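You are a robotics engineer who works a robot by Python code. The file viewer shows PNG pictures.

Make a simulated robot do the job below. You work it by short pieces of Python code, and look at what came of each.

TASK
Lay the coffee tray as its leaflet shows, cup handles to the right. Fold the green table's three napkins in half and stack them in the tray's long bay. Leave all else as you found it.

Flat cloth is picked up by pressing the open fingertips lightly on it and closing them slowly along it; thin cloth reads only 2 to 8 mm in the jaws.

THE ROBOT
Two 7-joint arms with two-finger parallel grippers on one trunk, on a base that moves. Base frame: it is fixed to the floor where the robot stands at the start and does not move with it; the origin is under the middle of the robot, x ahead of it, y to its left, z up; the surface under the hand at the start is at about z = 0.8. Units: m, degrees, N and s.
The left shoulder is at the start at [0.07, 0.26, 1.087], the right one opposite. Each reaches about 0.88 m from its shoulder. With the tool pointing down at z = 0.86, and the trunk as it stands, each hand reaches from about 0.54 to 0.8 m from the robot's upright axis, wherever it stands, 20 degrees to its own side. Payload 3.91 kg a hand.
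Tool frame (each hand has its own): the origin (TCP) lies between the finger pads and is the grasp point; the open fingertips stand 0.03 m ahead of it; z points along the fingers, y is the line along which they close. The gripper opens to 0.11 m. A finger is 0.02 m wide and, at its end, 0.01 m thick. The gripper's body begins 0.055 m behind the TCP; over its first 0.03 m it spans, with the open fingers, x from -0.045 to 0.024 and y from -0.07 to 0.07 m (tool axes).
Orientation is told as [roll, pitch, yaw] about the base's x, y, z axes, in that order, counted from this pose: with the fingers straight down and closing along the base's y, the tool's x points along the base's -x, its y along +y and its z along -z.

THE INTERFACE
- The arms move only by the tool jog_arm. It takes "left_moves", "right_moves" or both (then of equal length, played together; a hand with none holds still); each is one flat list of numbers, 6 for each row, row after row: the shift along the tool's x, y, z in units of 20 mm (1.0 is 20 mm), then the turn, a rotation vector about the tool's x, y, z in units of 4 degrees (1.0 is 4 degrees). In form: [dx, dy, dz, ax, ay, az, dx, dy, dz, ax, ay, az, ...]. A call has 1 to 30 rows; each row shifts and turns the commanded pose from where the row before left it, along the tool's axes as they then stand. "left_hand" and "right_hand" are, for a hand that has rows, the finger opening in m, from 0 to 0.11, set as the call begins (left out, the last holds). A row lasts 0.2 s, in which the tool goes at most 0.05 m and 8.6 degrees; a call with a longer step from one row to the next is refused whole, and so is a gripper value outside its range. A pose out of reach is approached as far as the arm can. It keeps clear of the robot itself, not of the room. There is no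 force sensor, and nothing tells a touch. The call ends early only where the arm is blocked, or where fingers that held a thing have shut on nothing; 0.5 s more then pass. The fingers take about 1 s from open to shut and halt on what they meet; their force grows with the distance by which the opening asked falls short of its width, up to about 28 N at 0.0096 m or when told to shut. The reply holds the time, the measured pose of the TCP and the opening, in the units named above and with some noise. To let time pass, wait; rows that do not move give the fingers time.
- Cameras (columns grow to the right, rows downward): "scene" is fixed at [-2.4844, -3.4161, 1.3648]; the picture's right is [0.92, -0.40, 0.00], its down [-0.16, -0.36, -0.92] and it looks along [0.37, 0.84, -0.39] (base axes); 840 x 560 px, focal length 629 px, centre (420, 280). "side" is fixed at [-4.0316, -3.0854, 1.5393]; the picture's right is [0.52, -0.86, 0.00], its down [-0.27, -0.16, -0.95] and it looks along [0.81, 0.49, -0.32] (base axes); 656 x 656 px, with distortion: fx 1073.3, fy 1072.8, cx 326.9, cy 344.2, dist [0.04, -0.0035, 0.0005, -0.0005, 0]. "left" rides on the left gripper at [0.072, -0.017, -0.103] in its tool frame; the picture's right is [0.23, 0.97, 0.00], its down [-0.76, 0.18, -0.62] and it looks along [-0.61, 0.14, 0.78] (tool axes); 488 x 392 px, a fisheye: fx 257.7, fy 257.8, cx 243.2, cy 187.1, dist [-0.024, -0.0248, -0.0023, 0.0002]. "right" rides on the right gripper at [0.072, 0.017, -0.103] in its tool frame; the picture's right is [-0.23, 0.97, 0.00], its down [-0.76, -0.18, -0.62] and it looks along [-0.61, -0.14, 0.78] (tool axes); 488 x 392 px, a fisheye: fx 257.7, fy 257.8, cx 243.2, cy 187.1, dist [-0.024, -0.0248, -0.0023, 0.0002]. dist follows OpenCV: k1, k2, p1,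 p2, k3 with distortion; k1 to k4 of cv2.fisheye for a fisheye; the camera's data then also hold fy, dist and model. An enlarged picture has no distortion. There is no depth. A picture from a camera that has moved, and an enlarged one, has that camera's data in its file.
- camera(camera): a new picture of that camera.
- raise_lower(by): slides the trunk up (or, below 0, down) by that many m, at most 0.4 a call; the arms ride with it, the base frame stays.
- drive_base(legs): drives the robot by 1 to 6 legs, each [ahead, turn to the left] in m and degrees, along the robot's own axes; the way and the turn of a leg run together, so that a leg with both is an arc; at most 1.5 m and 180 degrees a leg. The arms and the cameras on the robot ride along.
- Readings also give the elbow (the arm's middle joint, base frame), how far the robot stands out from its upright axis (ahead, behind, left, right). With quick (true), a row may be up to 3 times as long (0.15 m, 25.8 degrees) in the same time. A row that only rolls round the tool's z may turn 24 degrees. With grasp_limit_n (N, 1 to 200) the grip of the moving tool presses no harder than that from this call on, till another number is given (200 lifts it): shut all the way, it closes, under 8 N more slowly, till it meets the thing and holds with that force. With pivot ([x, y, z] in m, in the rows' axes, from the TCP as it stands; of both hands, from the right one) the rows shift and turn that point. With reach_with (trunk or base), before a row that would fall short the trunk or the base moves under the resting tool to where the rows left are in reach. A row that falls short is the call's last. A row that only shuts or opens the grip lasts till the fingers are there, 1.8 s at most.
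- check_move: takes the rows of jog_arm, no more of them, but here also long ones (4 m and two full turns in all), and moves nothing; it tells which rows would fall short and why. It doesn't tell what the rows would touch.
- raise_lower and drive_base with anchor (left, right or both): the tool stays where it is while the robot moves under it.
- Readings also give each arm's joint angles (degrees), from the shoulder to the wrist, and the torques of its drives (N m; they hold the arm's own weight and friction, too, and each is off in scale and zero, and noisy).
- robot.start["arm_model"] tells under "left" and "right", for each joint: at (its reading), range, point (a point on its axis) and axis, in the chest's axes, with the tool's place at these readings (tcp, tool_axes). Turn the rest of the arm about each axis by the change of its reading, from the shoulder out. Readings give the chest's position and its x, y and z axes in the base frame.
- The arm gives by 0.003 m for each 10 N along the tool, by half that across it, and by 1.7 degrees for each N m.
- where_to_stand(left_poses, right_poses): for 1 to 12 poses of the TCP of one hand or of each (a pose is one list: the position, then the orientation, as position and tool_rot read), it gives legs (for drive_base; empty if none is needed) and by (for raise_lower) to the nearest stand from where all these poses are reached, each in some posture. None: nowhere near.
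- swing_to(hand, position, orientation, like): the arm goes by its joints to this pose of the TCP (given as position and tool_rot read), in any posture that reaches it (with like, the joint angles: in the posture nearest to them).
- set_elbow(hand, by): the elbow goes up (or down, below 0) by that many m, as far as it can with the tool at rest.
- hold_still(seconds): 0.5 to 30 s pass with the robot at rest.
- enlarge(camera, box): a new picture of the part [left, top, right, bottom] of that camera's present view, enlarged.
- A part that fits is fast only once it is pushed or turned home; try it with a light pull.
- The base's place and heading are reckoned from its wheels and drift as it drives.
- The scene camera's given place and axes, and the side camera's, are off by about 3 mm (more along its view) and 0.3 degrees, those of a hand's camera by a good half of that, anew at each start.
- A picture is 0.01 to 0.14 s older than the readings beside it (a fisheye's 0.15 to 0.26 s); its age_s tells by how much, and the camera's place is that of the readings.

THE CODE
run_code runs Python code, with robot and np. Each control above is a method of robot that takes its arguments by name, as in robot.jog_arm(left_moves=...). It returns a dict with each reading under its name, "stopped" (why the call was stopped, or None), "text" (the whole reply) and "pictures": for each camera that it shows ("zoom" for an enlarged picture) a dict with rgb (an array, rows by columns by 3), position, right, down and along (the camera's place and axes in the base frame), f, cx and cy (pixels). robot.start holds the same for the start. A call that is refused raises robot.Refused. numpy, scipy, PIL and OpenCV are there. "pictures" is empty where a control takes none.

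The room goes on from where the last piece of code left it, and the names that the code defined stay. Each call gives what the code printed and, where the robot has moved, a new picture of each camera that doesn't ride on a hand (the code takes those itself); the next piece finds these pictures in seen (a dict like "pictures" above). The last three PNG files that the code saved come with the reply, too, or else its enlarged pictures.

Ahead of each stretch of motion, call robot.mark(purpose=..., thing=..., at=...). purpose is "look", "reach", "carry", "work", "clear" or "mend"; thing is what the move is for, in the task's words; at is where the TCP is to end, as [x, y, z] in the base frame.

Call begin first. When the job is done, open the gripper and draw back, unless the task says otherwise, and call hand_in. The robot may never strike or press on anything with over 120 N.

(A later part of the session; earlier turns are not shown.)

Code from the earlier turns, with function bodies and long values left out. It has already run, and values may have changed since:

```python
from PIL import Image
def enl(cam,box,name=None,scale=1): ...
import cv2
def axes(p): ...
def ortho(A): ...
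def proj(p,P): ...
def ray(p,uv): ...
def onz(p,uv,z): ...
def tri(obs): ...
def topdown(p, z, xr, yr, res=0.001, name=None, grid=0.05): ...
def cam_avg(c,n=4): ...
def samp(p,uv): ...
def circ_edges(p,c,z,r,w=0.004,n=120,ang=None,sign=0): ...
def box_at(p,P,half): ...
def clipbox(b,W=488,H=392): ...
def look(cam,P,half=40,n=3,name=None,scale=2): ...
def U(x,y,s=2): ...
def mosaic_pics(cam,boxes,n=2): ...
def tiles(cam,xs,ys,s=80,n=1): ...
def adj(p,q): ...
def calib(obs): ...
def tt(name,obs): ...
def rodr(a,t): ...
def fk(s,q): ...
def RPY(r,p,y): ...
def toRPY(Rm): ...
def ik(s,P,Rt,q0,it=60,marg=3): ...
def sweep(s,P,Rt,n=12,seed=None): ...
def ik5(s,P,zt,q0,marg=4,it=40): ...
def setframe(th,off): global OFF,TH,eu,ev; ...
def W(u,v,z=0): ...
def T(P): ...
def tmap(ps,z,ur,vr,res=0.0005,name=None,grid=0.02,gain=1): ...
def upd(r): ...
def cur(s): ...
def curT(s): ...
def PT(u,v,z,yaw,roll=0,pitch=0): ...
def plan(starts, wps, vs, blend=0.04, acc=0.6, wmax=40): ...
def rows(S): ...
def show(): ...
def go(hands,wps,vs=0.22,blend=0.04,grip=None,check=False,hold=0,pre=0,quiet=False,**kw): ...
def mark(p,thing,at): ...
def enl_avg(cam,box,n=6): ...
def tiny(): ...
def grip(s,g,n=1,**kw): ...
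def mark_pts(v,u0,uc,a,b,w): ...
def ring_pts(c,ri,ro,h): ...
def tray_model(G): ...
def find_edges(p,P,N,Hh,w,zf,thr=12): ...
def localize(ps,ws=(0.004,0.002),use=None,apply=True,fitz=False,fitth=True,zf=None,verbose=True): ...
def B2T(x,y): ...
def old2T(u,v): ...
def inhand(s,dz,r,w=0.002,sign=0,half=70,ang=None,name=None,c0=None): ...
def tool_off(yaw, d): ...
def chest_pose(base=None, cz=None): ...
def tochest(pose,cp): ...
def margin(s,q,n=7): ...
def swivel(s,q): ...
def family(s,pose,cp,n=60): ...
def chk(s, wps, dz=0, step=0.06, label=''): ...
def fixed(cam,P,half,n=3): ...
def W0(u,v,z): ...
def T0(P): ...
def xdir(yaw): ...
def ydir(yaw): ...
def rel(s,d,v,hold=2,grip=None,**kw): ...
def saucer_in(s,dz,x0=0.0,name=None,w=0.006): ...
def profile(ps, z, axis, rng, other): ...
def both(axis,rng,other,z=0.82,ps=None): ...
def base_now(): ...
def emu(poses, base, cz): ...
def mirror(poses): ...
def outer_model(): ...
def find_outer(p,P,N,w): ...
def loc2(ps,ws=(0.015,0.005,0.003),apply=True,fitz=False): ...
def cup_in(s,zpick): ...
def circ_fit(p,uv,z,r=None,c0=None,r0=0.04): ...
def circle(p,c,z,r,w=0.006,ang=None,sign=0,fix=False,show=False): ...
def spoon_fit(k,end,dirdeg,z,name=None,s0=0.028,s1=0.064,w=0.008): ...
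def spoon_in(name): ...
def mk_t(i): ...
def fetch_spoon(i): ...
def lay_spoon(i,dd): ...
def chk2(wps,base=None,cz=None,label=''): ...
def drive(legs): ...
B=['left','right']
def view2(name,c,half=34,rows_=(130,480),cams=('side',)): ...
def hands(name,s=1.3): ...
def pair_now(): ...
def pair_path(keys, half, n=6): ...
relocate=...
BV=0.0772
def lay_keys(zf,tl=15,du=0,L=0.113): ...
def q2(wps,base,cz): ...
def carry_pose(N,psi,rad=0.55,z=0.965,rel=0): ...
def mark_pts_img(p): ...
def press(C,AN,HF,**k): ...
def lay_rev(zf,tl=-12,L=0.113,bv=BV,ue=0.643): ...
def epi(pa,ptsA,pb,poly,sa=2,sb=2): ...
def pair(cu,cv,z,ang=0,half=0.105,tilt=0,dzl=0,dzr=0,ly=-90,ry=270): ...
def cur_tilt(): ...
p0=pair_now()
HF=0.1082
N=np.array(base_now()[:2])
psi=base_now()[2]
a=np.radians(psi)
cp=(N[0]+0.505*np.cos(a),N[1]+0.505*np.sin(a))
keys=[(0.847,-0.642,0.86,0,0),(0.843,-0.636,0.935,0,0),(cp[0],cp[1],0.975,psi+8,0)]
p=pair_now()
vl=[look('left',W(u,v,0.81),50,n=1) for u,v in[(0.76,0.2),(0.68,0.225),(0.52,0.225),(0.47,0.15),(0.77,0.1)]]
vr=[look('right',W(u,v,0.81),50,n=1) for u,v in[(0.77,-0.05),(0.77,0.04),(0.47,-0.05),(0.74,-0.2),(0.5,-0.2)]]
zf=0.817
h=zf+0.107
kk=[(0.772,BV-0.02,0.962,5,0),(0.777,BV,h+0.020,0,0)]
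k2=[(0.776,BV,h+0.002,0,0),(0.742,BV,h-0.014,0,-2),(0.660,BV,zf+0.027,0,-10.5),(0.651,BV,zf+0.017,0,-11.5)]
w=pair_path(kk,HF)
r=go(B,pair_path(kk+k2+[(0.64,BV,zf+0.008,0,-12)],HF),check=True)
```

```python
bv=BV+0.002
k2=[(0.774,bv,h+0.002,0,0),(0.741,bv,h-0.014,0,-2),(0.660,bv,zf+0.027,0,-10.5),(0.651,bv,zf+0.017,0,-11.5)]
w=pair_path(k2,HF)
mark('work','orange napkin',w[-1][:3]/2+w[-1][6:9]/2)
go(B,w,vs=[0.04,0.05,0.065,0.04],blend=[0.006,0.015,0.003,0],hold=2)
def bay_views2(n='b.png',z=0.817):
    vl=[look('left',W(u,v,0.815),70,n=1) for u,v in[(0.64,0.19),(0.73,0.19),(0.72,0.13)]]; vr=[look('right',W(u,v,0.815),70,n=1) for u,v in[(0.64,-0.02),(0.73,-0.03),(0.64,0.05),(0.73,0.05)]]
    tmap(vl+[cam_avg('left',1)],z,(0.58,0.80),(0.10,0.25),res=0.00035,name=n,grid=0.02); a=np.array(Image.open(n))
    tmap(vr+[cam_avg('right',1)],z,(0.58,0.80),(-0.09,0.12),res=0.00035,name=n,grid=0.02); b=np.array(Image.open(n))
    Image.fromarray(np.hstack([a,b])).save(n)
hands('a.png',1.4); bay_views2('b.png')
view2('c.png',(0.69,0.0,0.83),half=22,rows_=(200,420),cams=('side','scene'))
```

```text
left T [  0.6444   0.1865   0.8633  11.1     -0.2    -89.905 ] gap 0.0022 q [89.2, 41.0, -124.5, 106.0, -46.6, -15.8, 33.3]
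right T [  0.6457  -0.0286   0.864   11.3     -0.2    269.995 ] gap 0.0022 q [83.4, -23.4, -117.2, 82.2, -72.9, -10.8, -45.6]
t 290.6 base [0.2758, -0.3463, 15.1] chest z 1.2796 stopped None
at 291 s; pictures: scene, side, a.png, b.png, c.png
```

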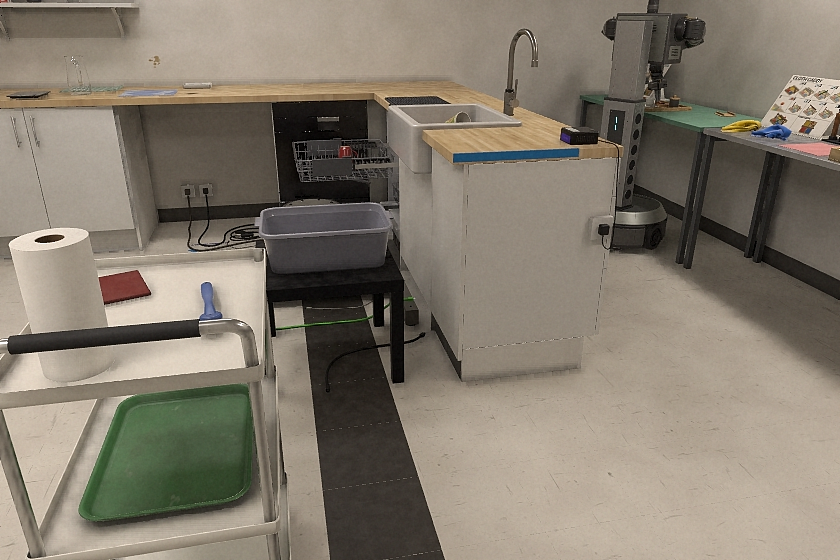

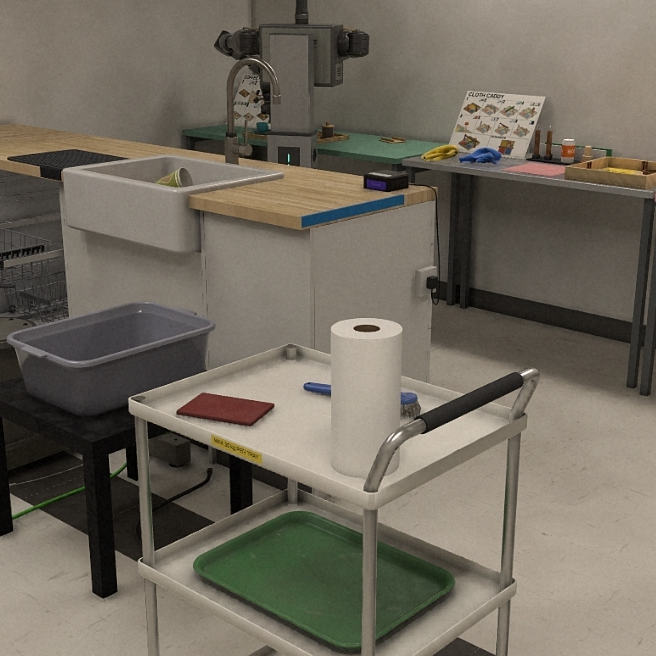

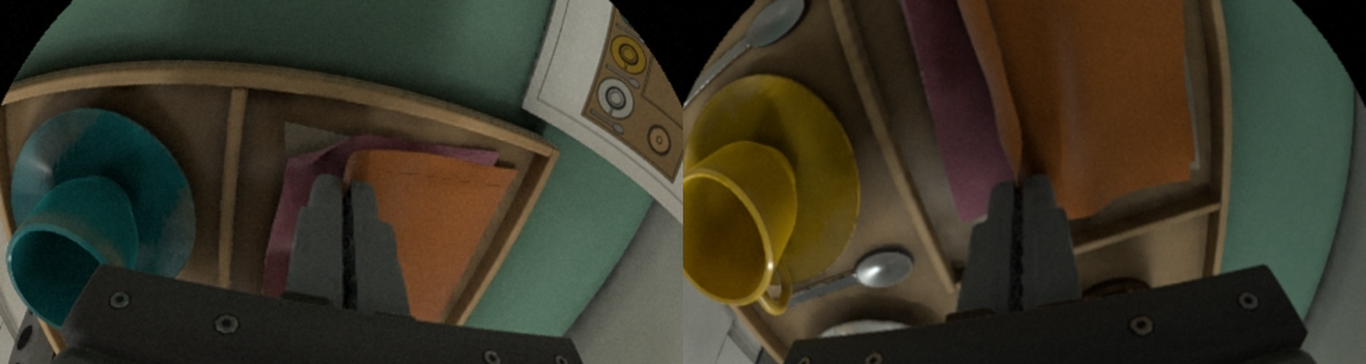

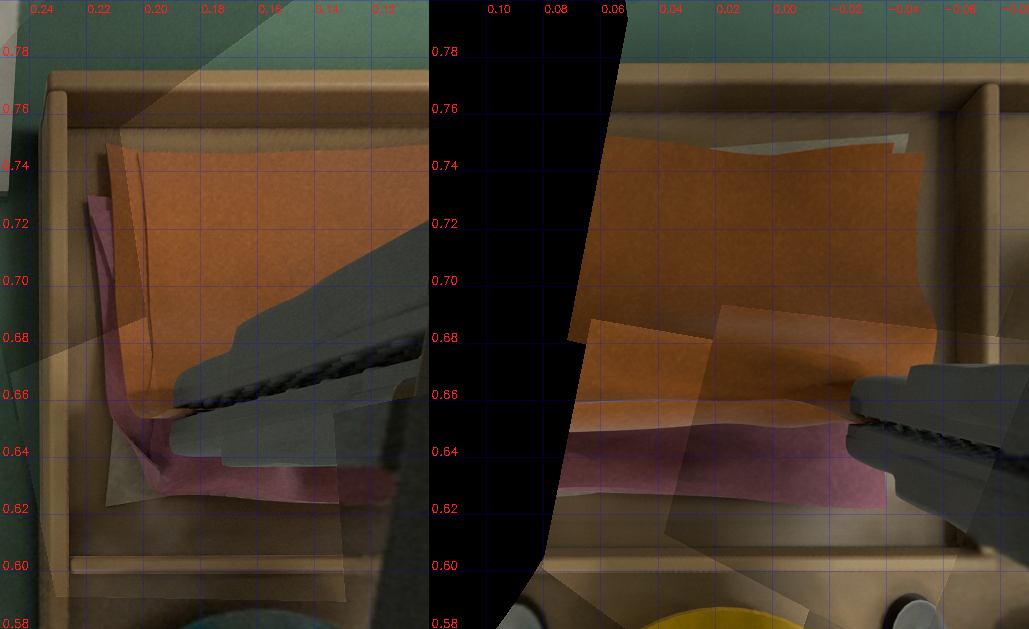

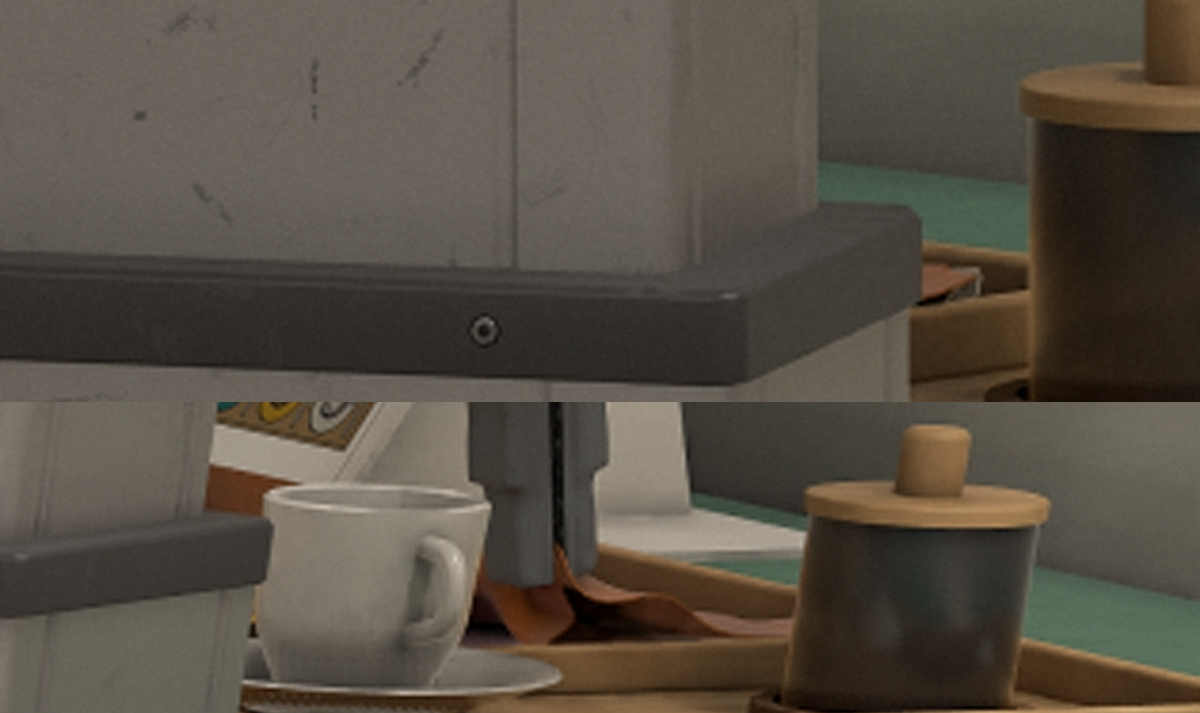

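```python
go(B,[pair(0.643,bv,0.8265,0,HF-0.0005,-12,dzl=0.003)],vs=0.025,quiet=True)
mark('clear','orange napkin',W(0.65,bv,0.95))
grip(B,0.022,n=2); show()
hands('a.png',1.4); bay_views2('b.png')
view2('c.png',(0.69,0.0,0.83),half=22,rows_=(200,420),cams=('side','scene'))
```

```text
gap [0.0221, 0.0221] t 292.4 None
left T [  0.6372   0.1873   0.8588  12.2     -0.1    -89.905 ] gap 0.0221 q [88.5, 42.3, -124.8, 107.3, -45.3, -17.9, 32.4]
right T [  0.6358  -0.0282   0.855   12.3      0.     269.895 ] gap 0.0221 q [79.3, -23.8, -114.5, 80.6, -77.2, -15.4, -46.1]
t 292.4 base [0.2758, -0.3463, 15.1] chest z 1.2791 stopped None
at 292 s; pictures: scene, side, a.png, b.png, c.png
```

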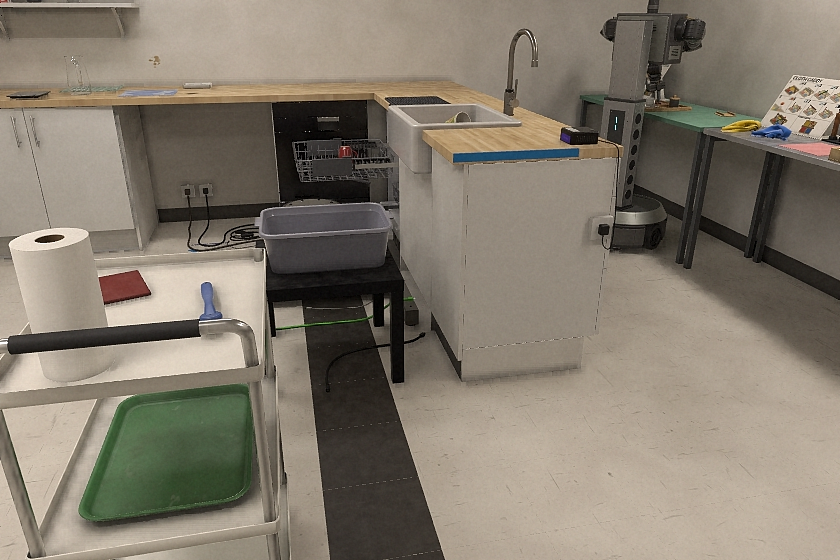

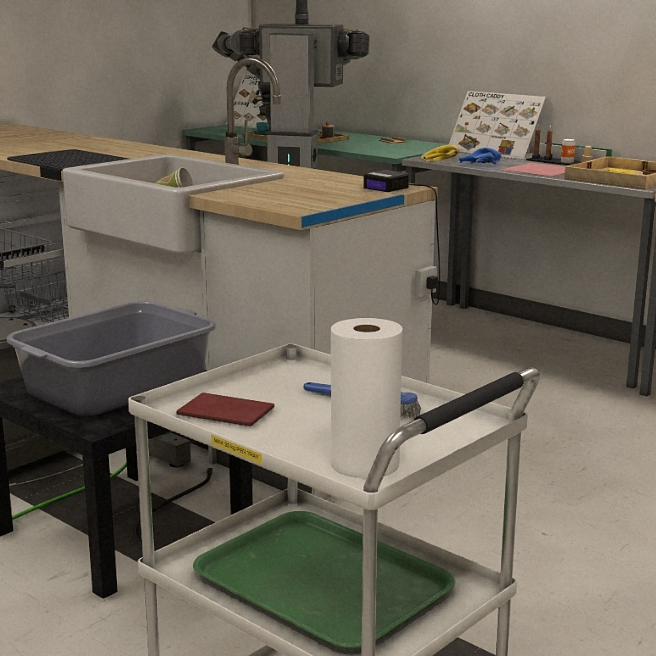

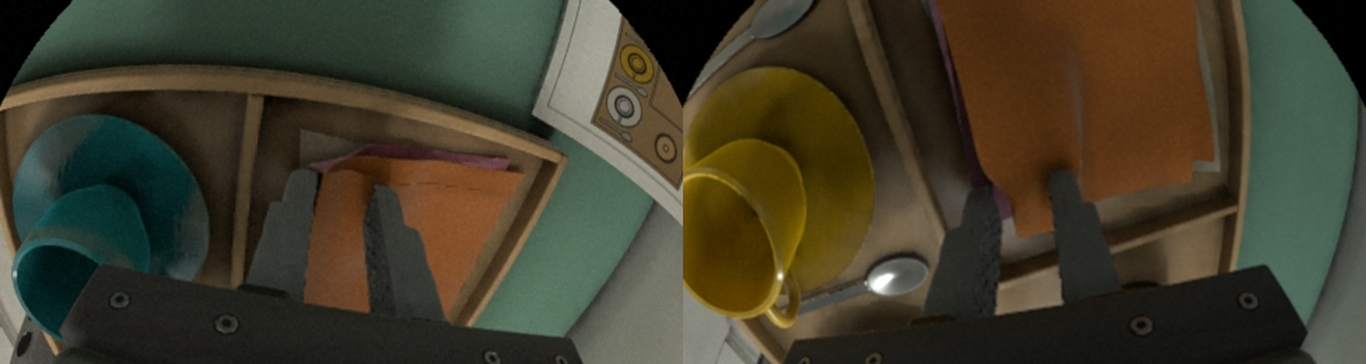

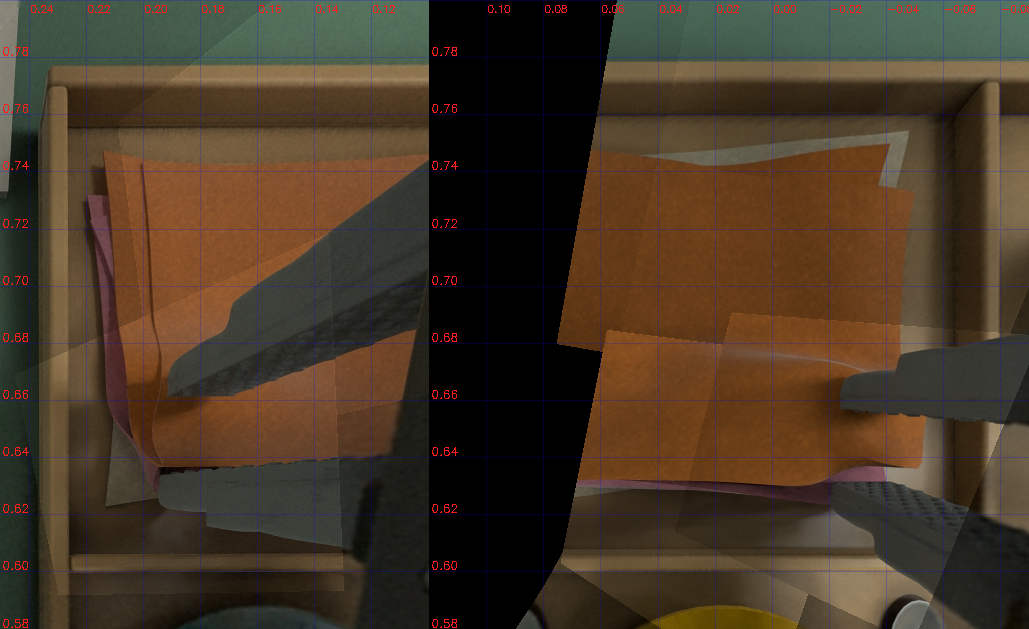

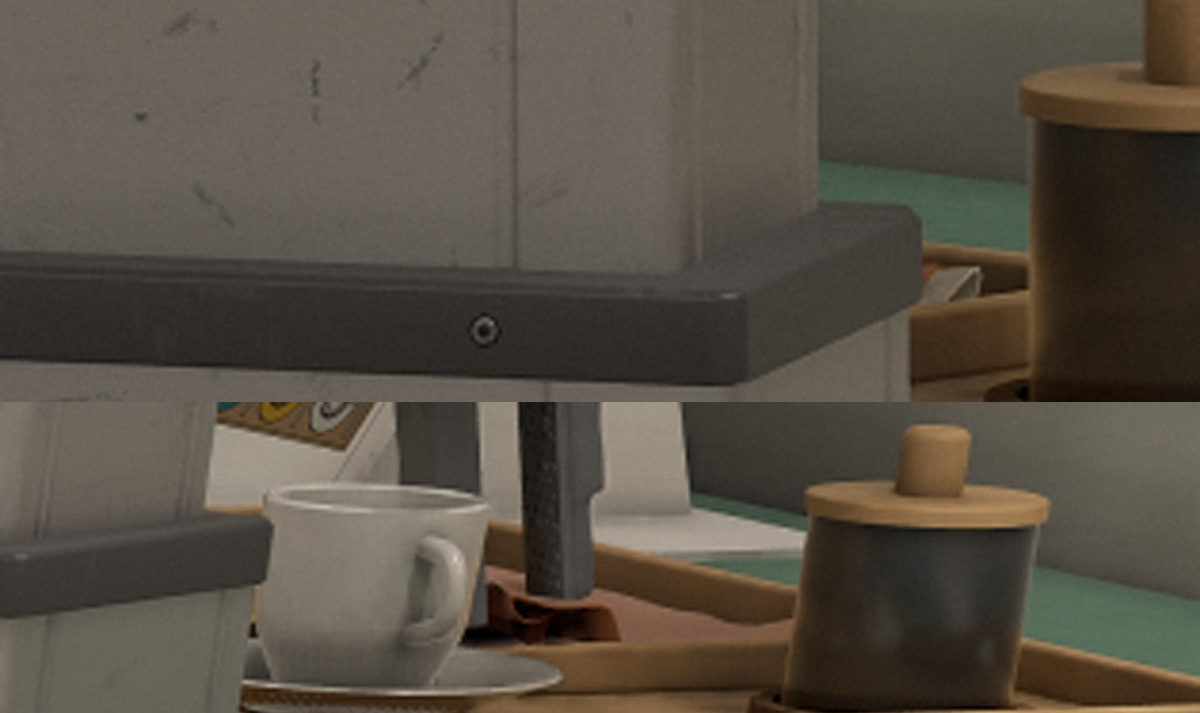

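```python
w=[pair(0.638,bv,0.838,0,HF,-12,dzl=0.003),pair(0.638,bv,0.865,0,HF+0.002,-8),pair(0.655,bv,0.925,0,HF+0.004,0)]
r=go(B,w,check=True)
go(B,w,vs=[0.04,0.08,0.14],blend=[0.004,0.01,0],hold=3)
hands('a.png',1.4); bay_views2('b.png')
view2('c.png',(0.69,0.0,0.83),half=22,rows_=(200,420),cams=('side','scene'))
```

```text
5 rows: every row is in reach
left T [  0.6553   0.1906   0.9554   0.       0.1    -89.805 ] gap 0.0221 q [101.6, 35.6, -123.1, 104.3, -62.4, 2.9, 39.8]
right T [  0.6552  -0.0335   0.9555   0.1      0.1    269.995 ] gap 0.0221 q [95.3, -15.1, -109.4, 91.7, -69.0, 4.3, -46.2]
t 294.6 base [0.2758, -0.3463, 15.1] chest z 1.2808 stopped None
at 295 s; pictures: scene, side, a.png, b.png, c.png
```

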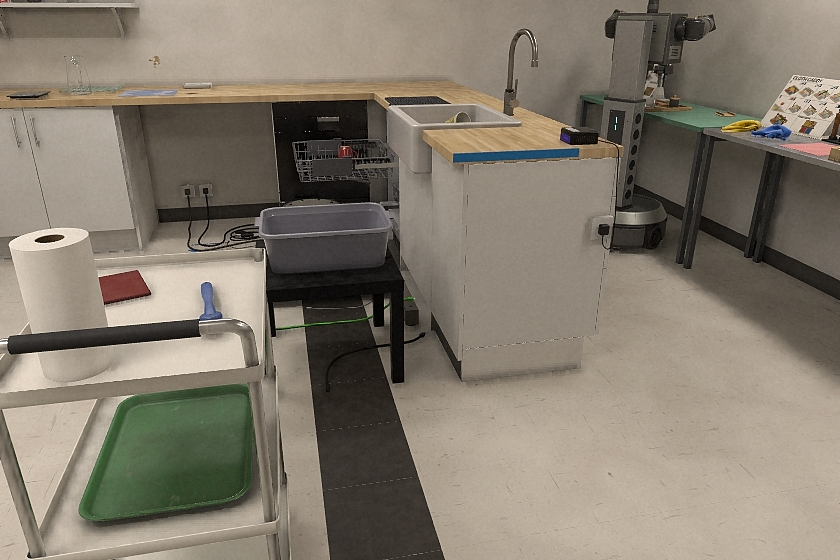

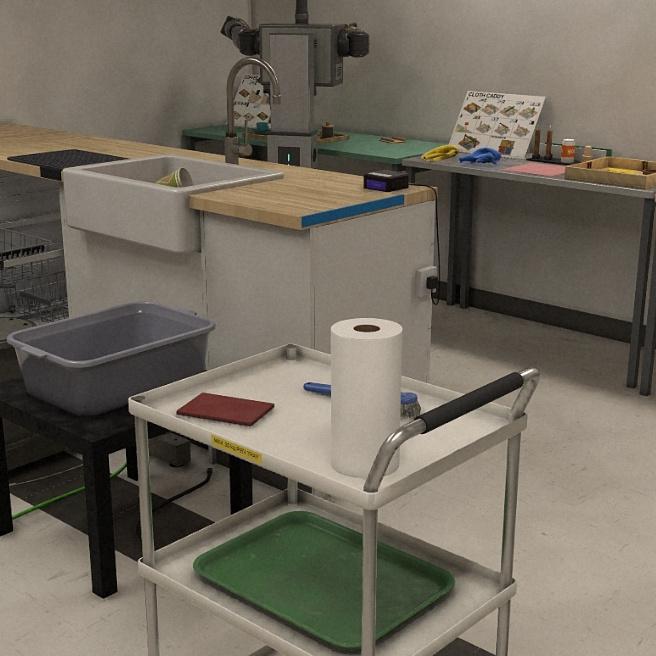

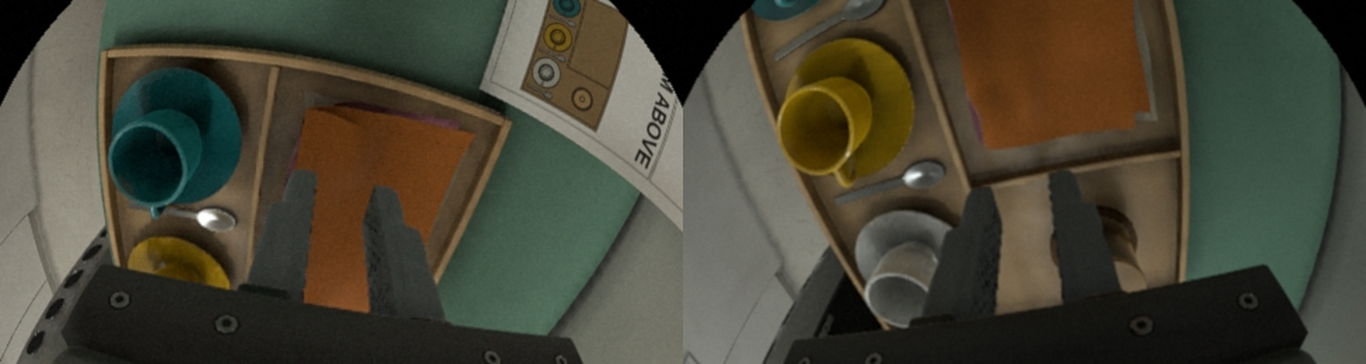

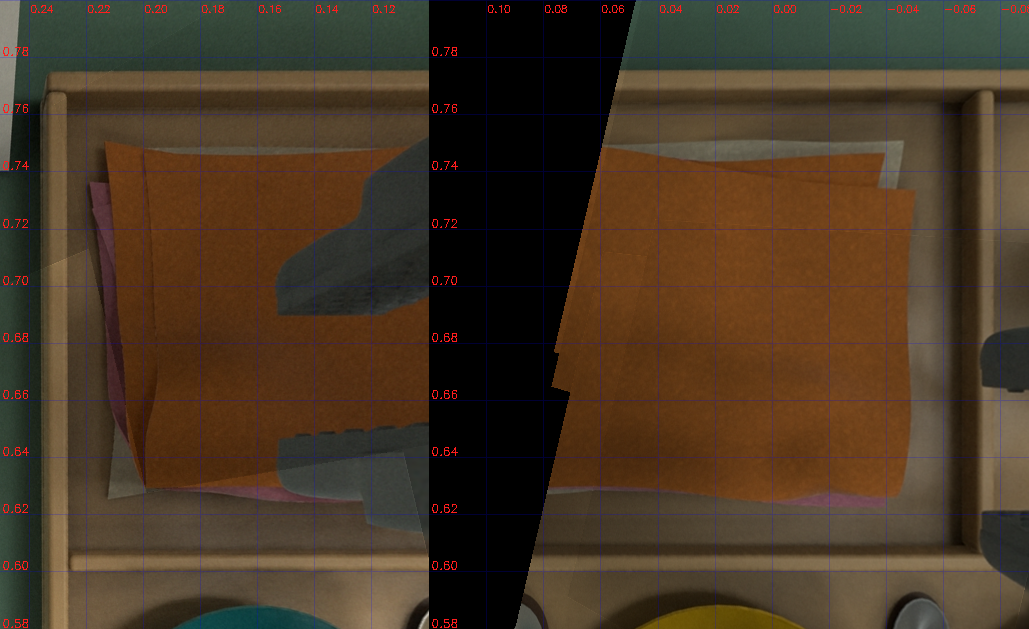

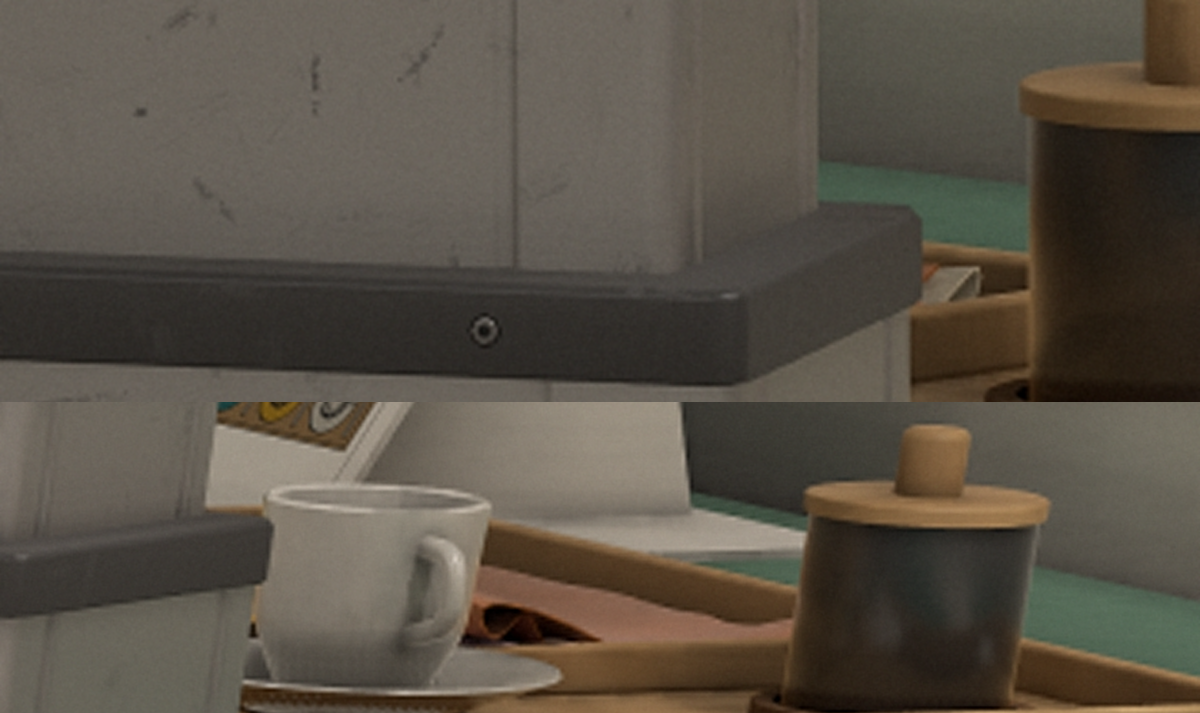

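```python
z=fixed('scene',W0(0.67,-0.03,0.82),10,4)
im=np.clip(z['rgb'],0,255).astype(np.uint8).copy(); im=cv2.resize(im,None,fx=1.4,fy=1.4,interpolation=cv2.INTER_CUBIC)
for (u,v) in [(0.65,-0.048)]:
    for zz in (0.81,0.82,0.83,0.84):
        q=proj(z,W0(u,v,zz))*1.4; cv2.circle(im,(int(q[0]),int(q[1])),3,(0,255,0),-1); cv2.putText(im,'%.2f'%zz,(int(q[0])+5,int(q[1])),0,0.45,(0,255,0),1)
Image.fromarray(im[300:850]).save('a.png')
z=look('left',W(0.685,0.19,0.82),75,n=4); a=np.clip(z['rgb']*1.5,0,255).astype(np.uint8); Image.fromarray(a).resize((976,976),Image.LANCZOS).save('b.png')
z=look('right',W(0.685,-0.01,0.82),75,n=4); a=np.clip(z['rgb']*1.5,0,255).astype(np.uint8); Image.fromarray(a).resize((976,976),Image.LANCZOS).save('c.png')
```

```text
at 295 s; pictures: a.png, b.png, c.png
```

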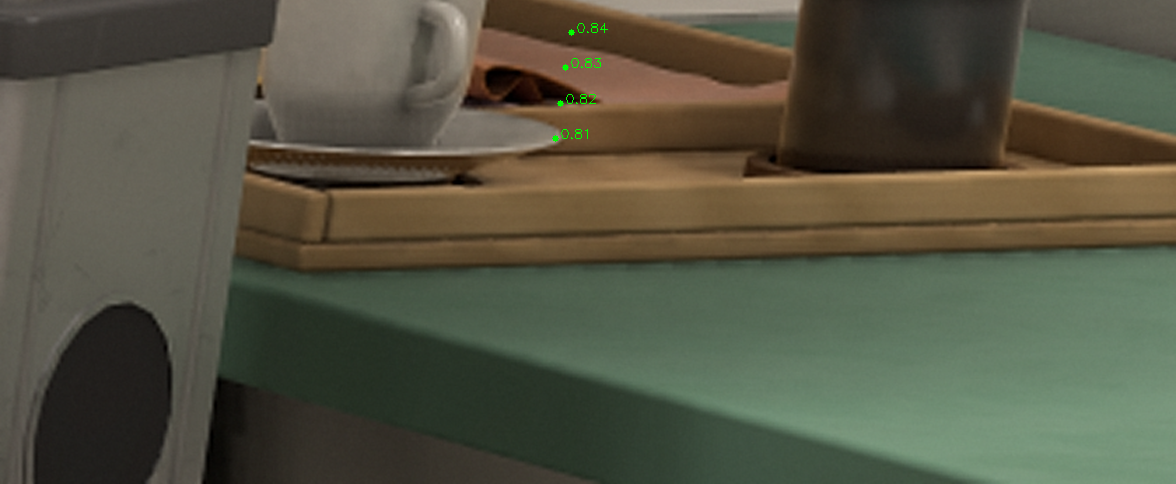

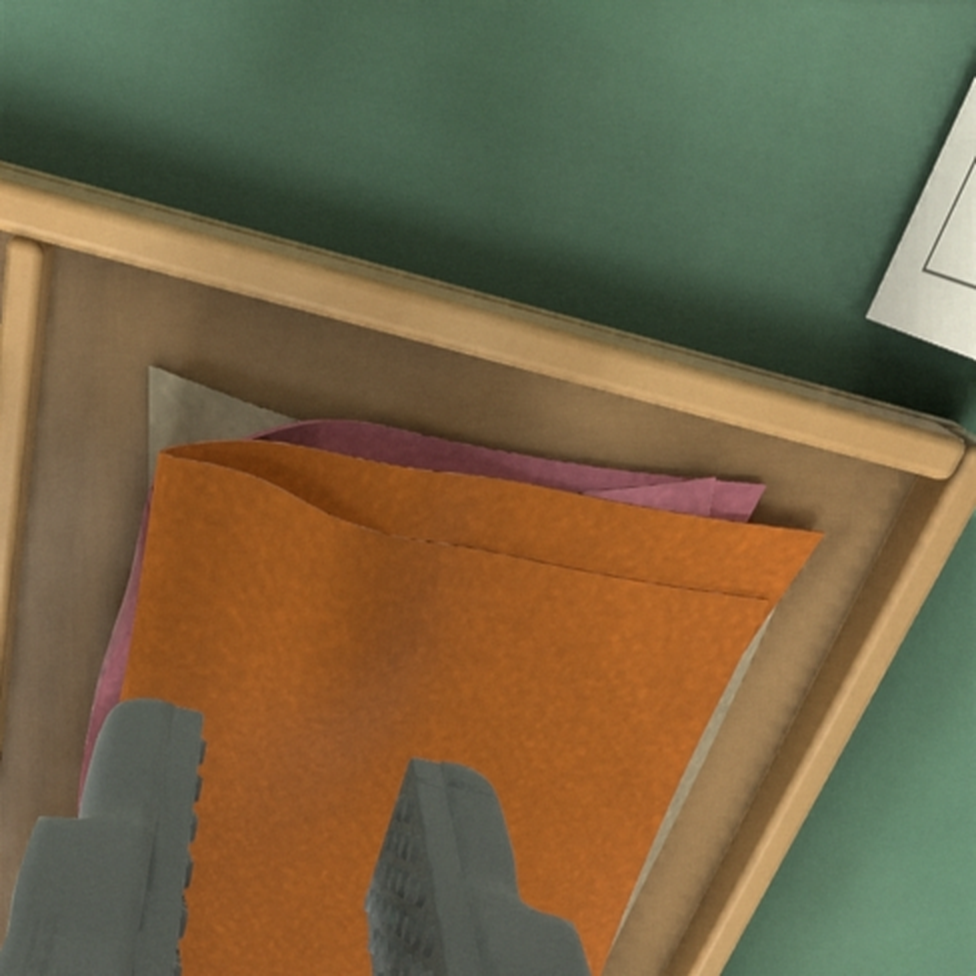

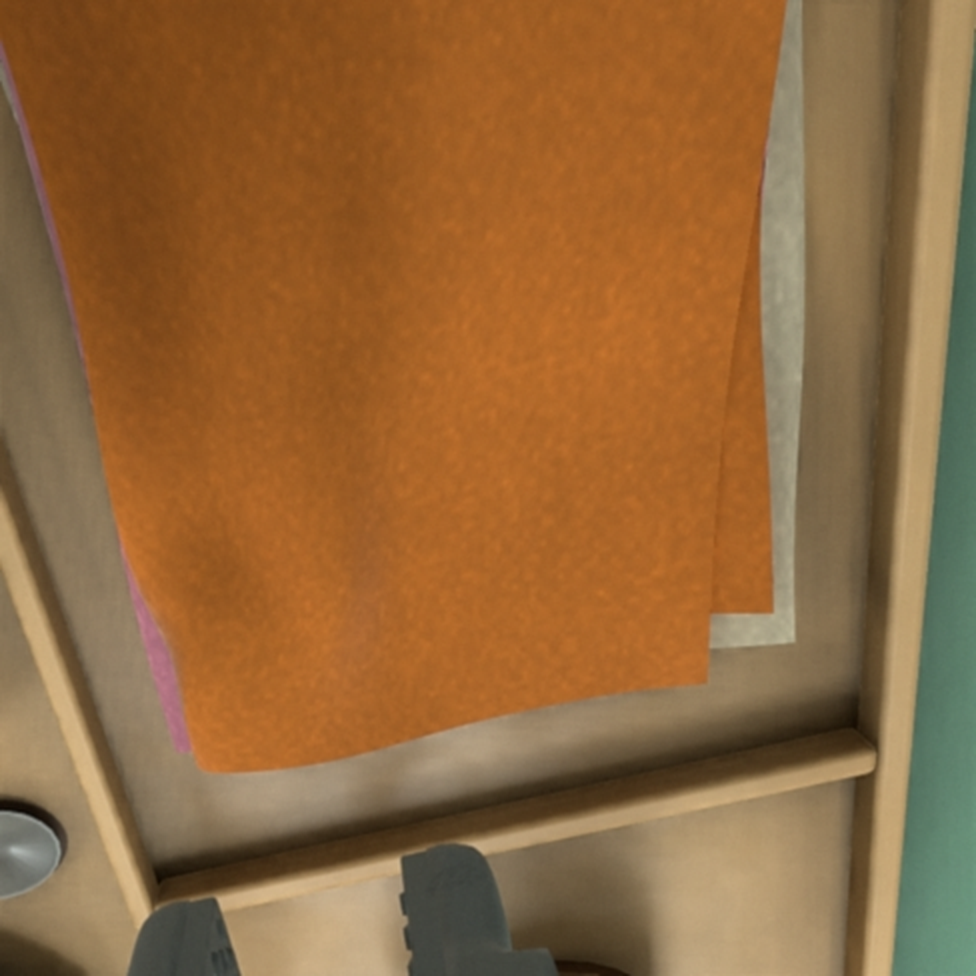

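```python
w=[pair(0.625,0.025,1.03,10,0.125,0)]
mark('clear','coffee tray',w[-1][:3]/2+w[-1][6:9]/2)
r=go(B,w,check=True)
if 'every row' in r['text']:
    go(B,w,vs=0.14,grip=0.09,hold=3)
    ims=[cam_avg(c,3)['rgb'][:300] for c in B]
    Image.fromarray(np.clip(np.hstack(ims)*1.3,0,255).astype(np.uint8)).resize((1464,450),Image.LANCZOS).save('a.png')
    vl=[look('left',W(u,v,0.82),55,n=2) for u,v in[(0.53,0.16),(0.69,0.16),(0.53,0.04),(0.69,0.04)]]
    vr=[look('right',W(u,v,0.82),55,n=2) for u,v in[(0.53,-0.02),(0.69,-0.02),(0.53,-0.14),(0.69,-0.15)]]
    tmap(vl+[cam_avg('left',1)],0.818,(0.44,0.81),(0.03,0.26),res=0.00045,name='b.png',grid=0.05); a=np.array(Image.open('b.png'))
    tmap(vr+[cam_avg('right',1)],0.818,(0.44,0.81),(-0.27,0.03),res=0.00045,name='b.png',grid=0.05); b=np.array(Image.open('b.png'))
    Image.fromarray(np.clip(np.hstack([a,b])*1.25,0,255).astype(np.uint8)).save('b.png')
    z=look('left',W(0.765,0.29,0.85),40,n=3,name='c.png',scale=1.6)
```

```text
5 rows: every row is in reach
left T [  0.6028   0.1484   1.0595   0.       0.1    -80.305 ] gap 0.0902 q [115.4, 39.7, -117.8, 124.6, -70.3, 9.7, 64.6]
right T [  0.6478  -0.0987   1.0598  -0.1      0.2    279.795 ] gap 0.0902 q [109.9, -6.3, -102.1, 113.6, -68.8, 12.4, -42.7]
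t 296.5 base [0.2758, -0.3463, 15.1] chest z 1.2789 stopped None
at 297 s; pictures: scene, side, a.png, b.png, c.png
```

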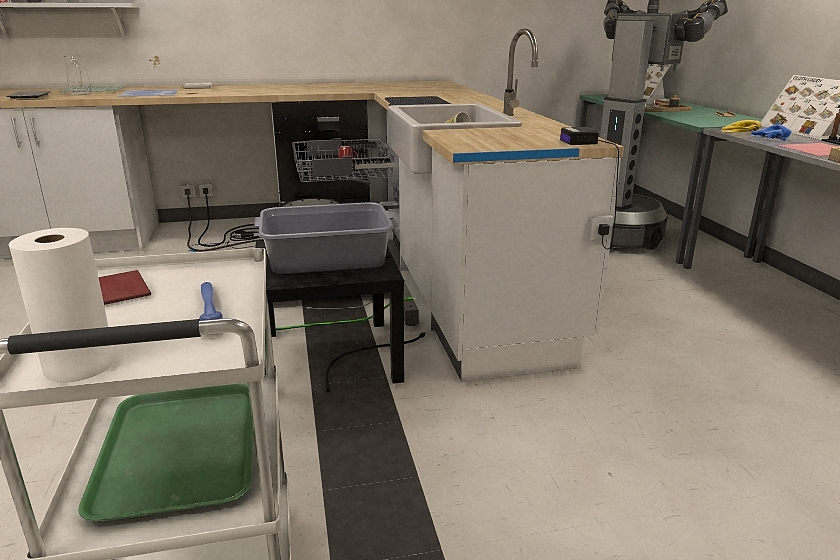

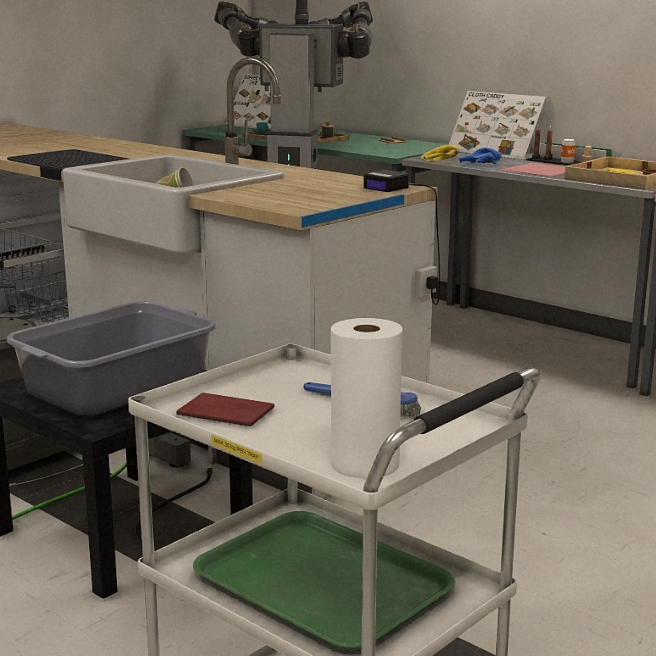

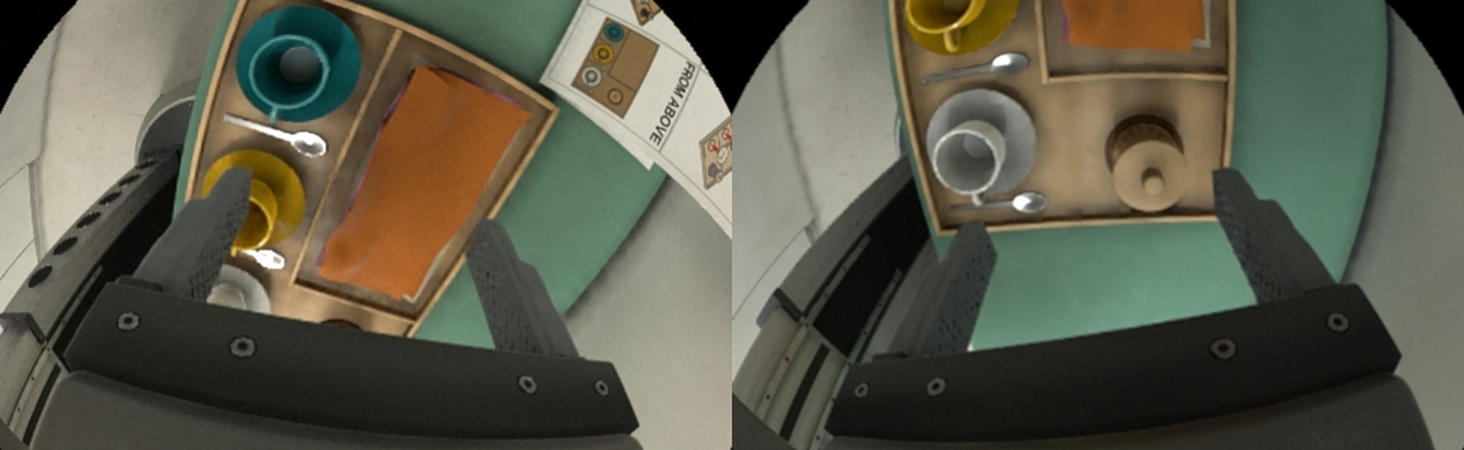

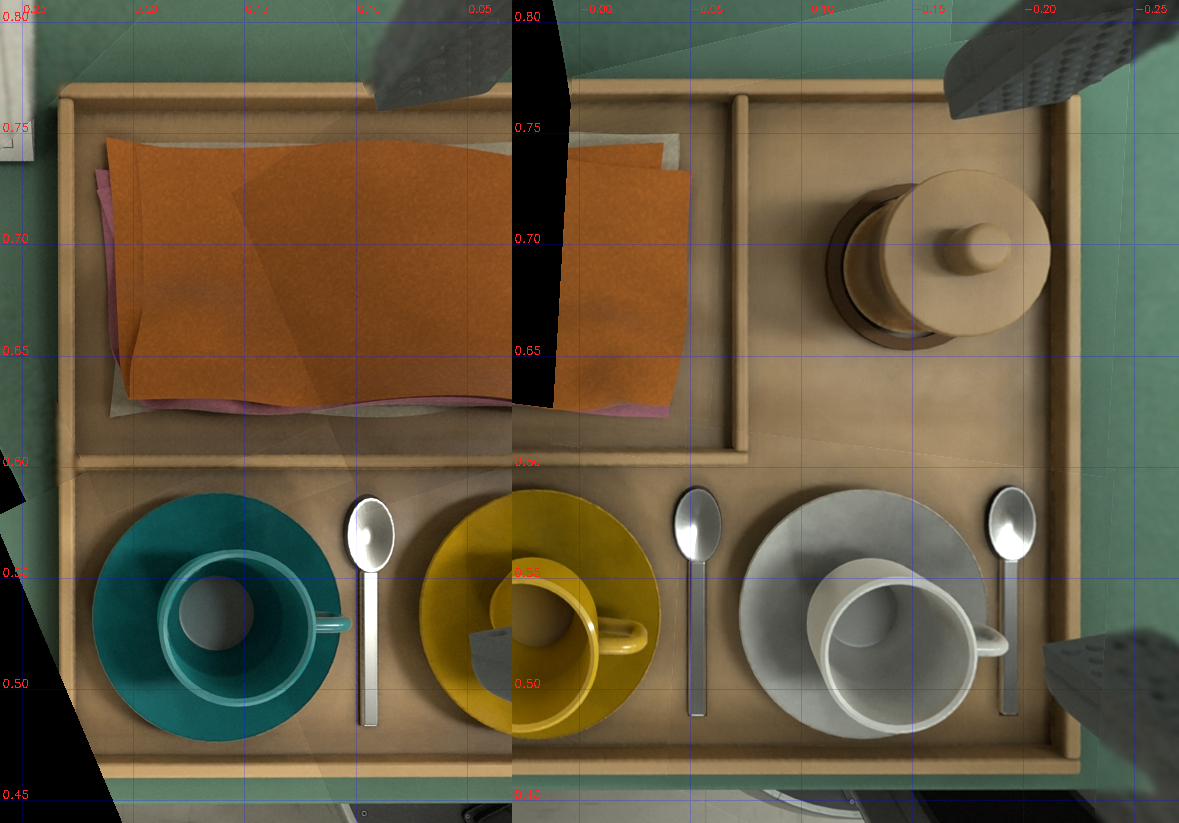

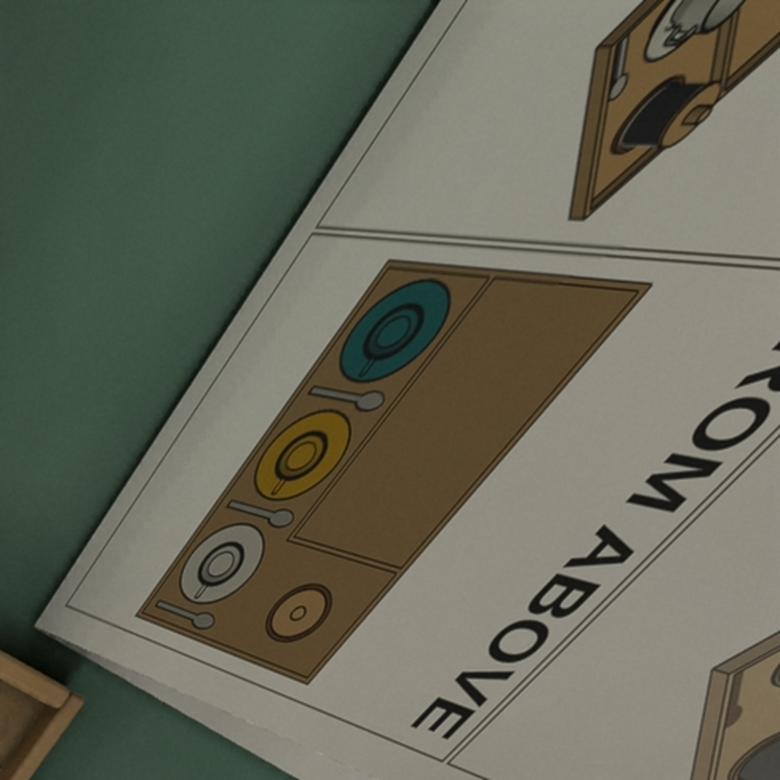

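```python
out=[]
for c,box in (('side',(170,60,656,220)),('scene',(560,40,840,200))):
    a=np.array(robot.start['pictures'][c]['rgb']).astype(np.uint8); b=np.clip(cam_avg(c,3)['rgb'],0,255).astype(np.uint8)
    s=1200/(box[2]-box[0]) if c=='side' else 600/(box[2]-box[0])
    cr=[cv2.resize(x[box[1]:box[3],box[0]:box[2]],None,fx=s,fy=s,interpolation=cv2.INTER_CUBIC) for x in (a,b)]
    out.append(np.vstack(cr) if c=='side' else np.hstack(cr))
Image.fromarray(np.vstack([o[:,:1200] for o in out])).save('a.png')
```

```text
at 297 s; pictures: a.png
```

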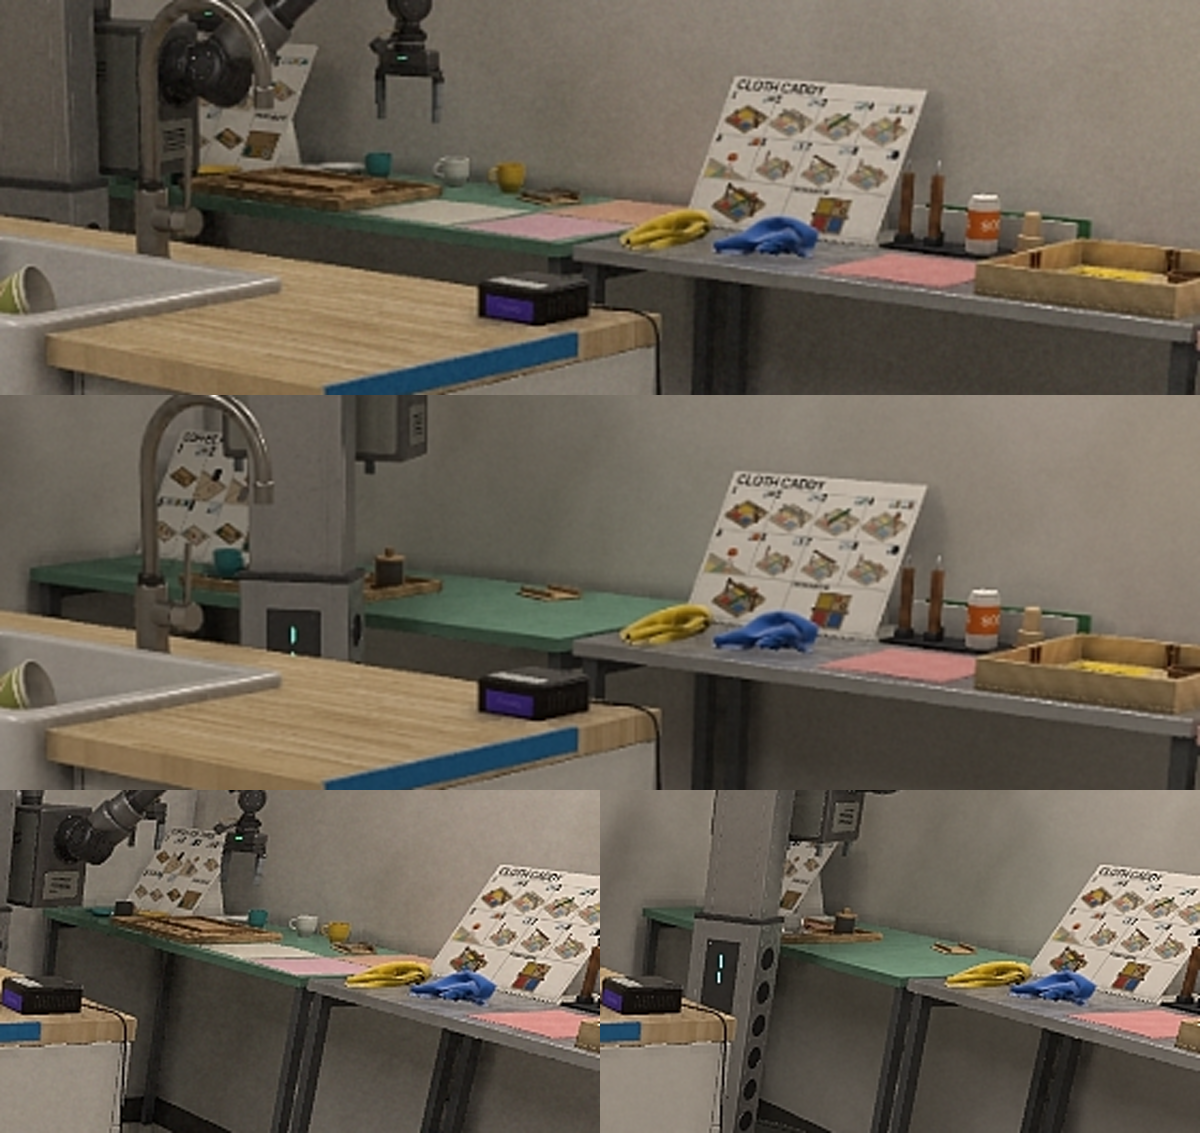

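Request:
hand_in()

```text
Handed in.
```

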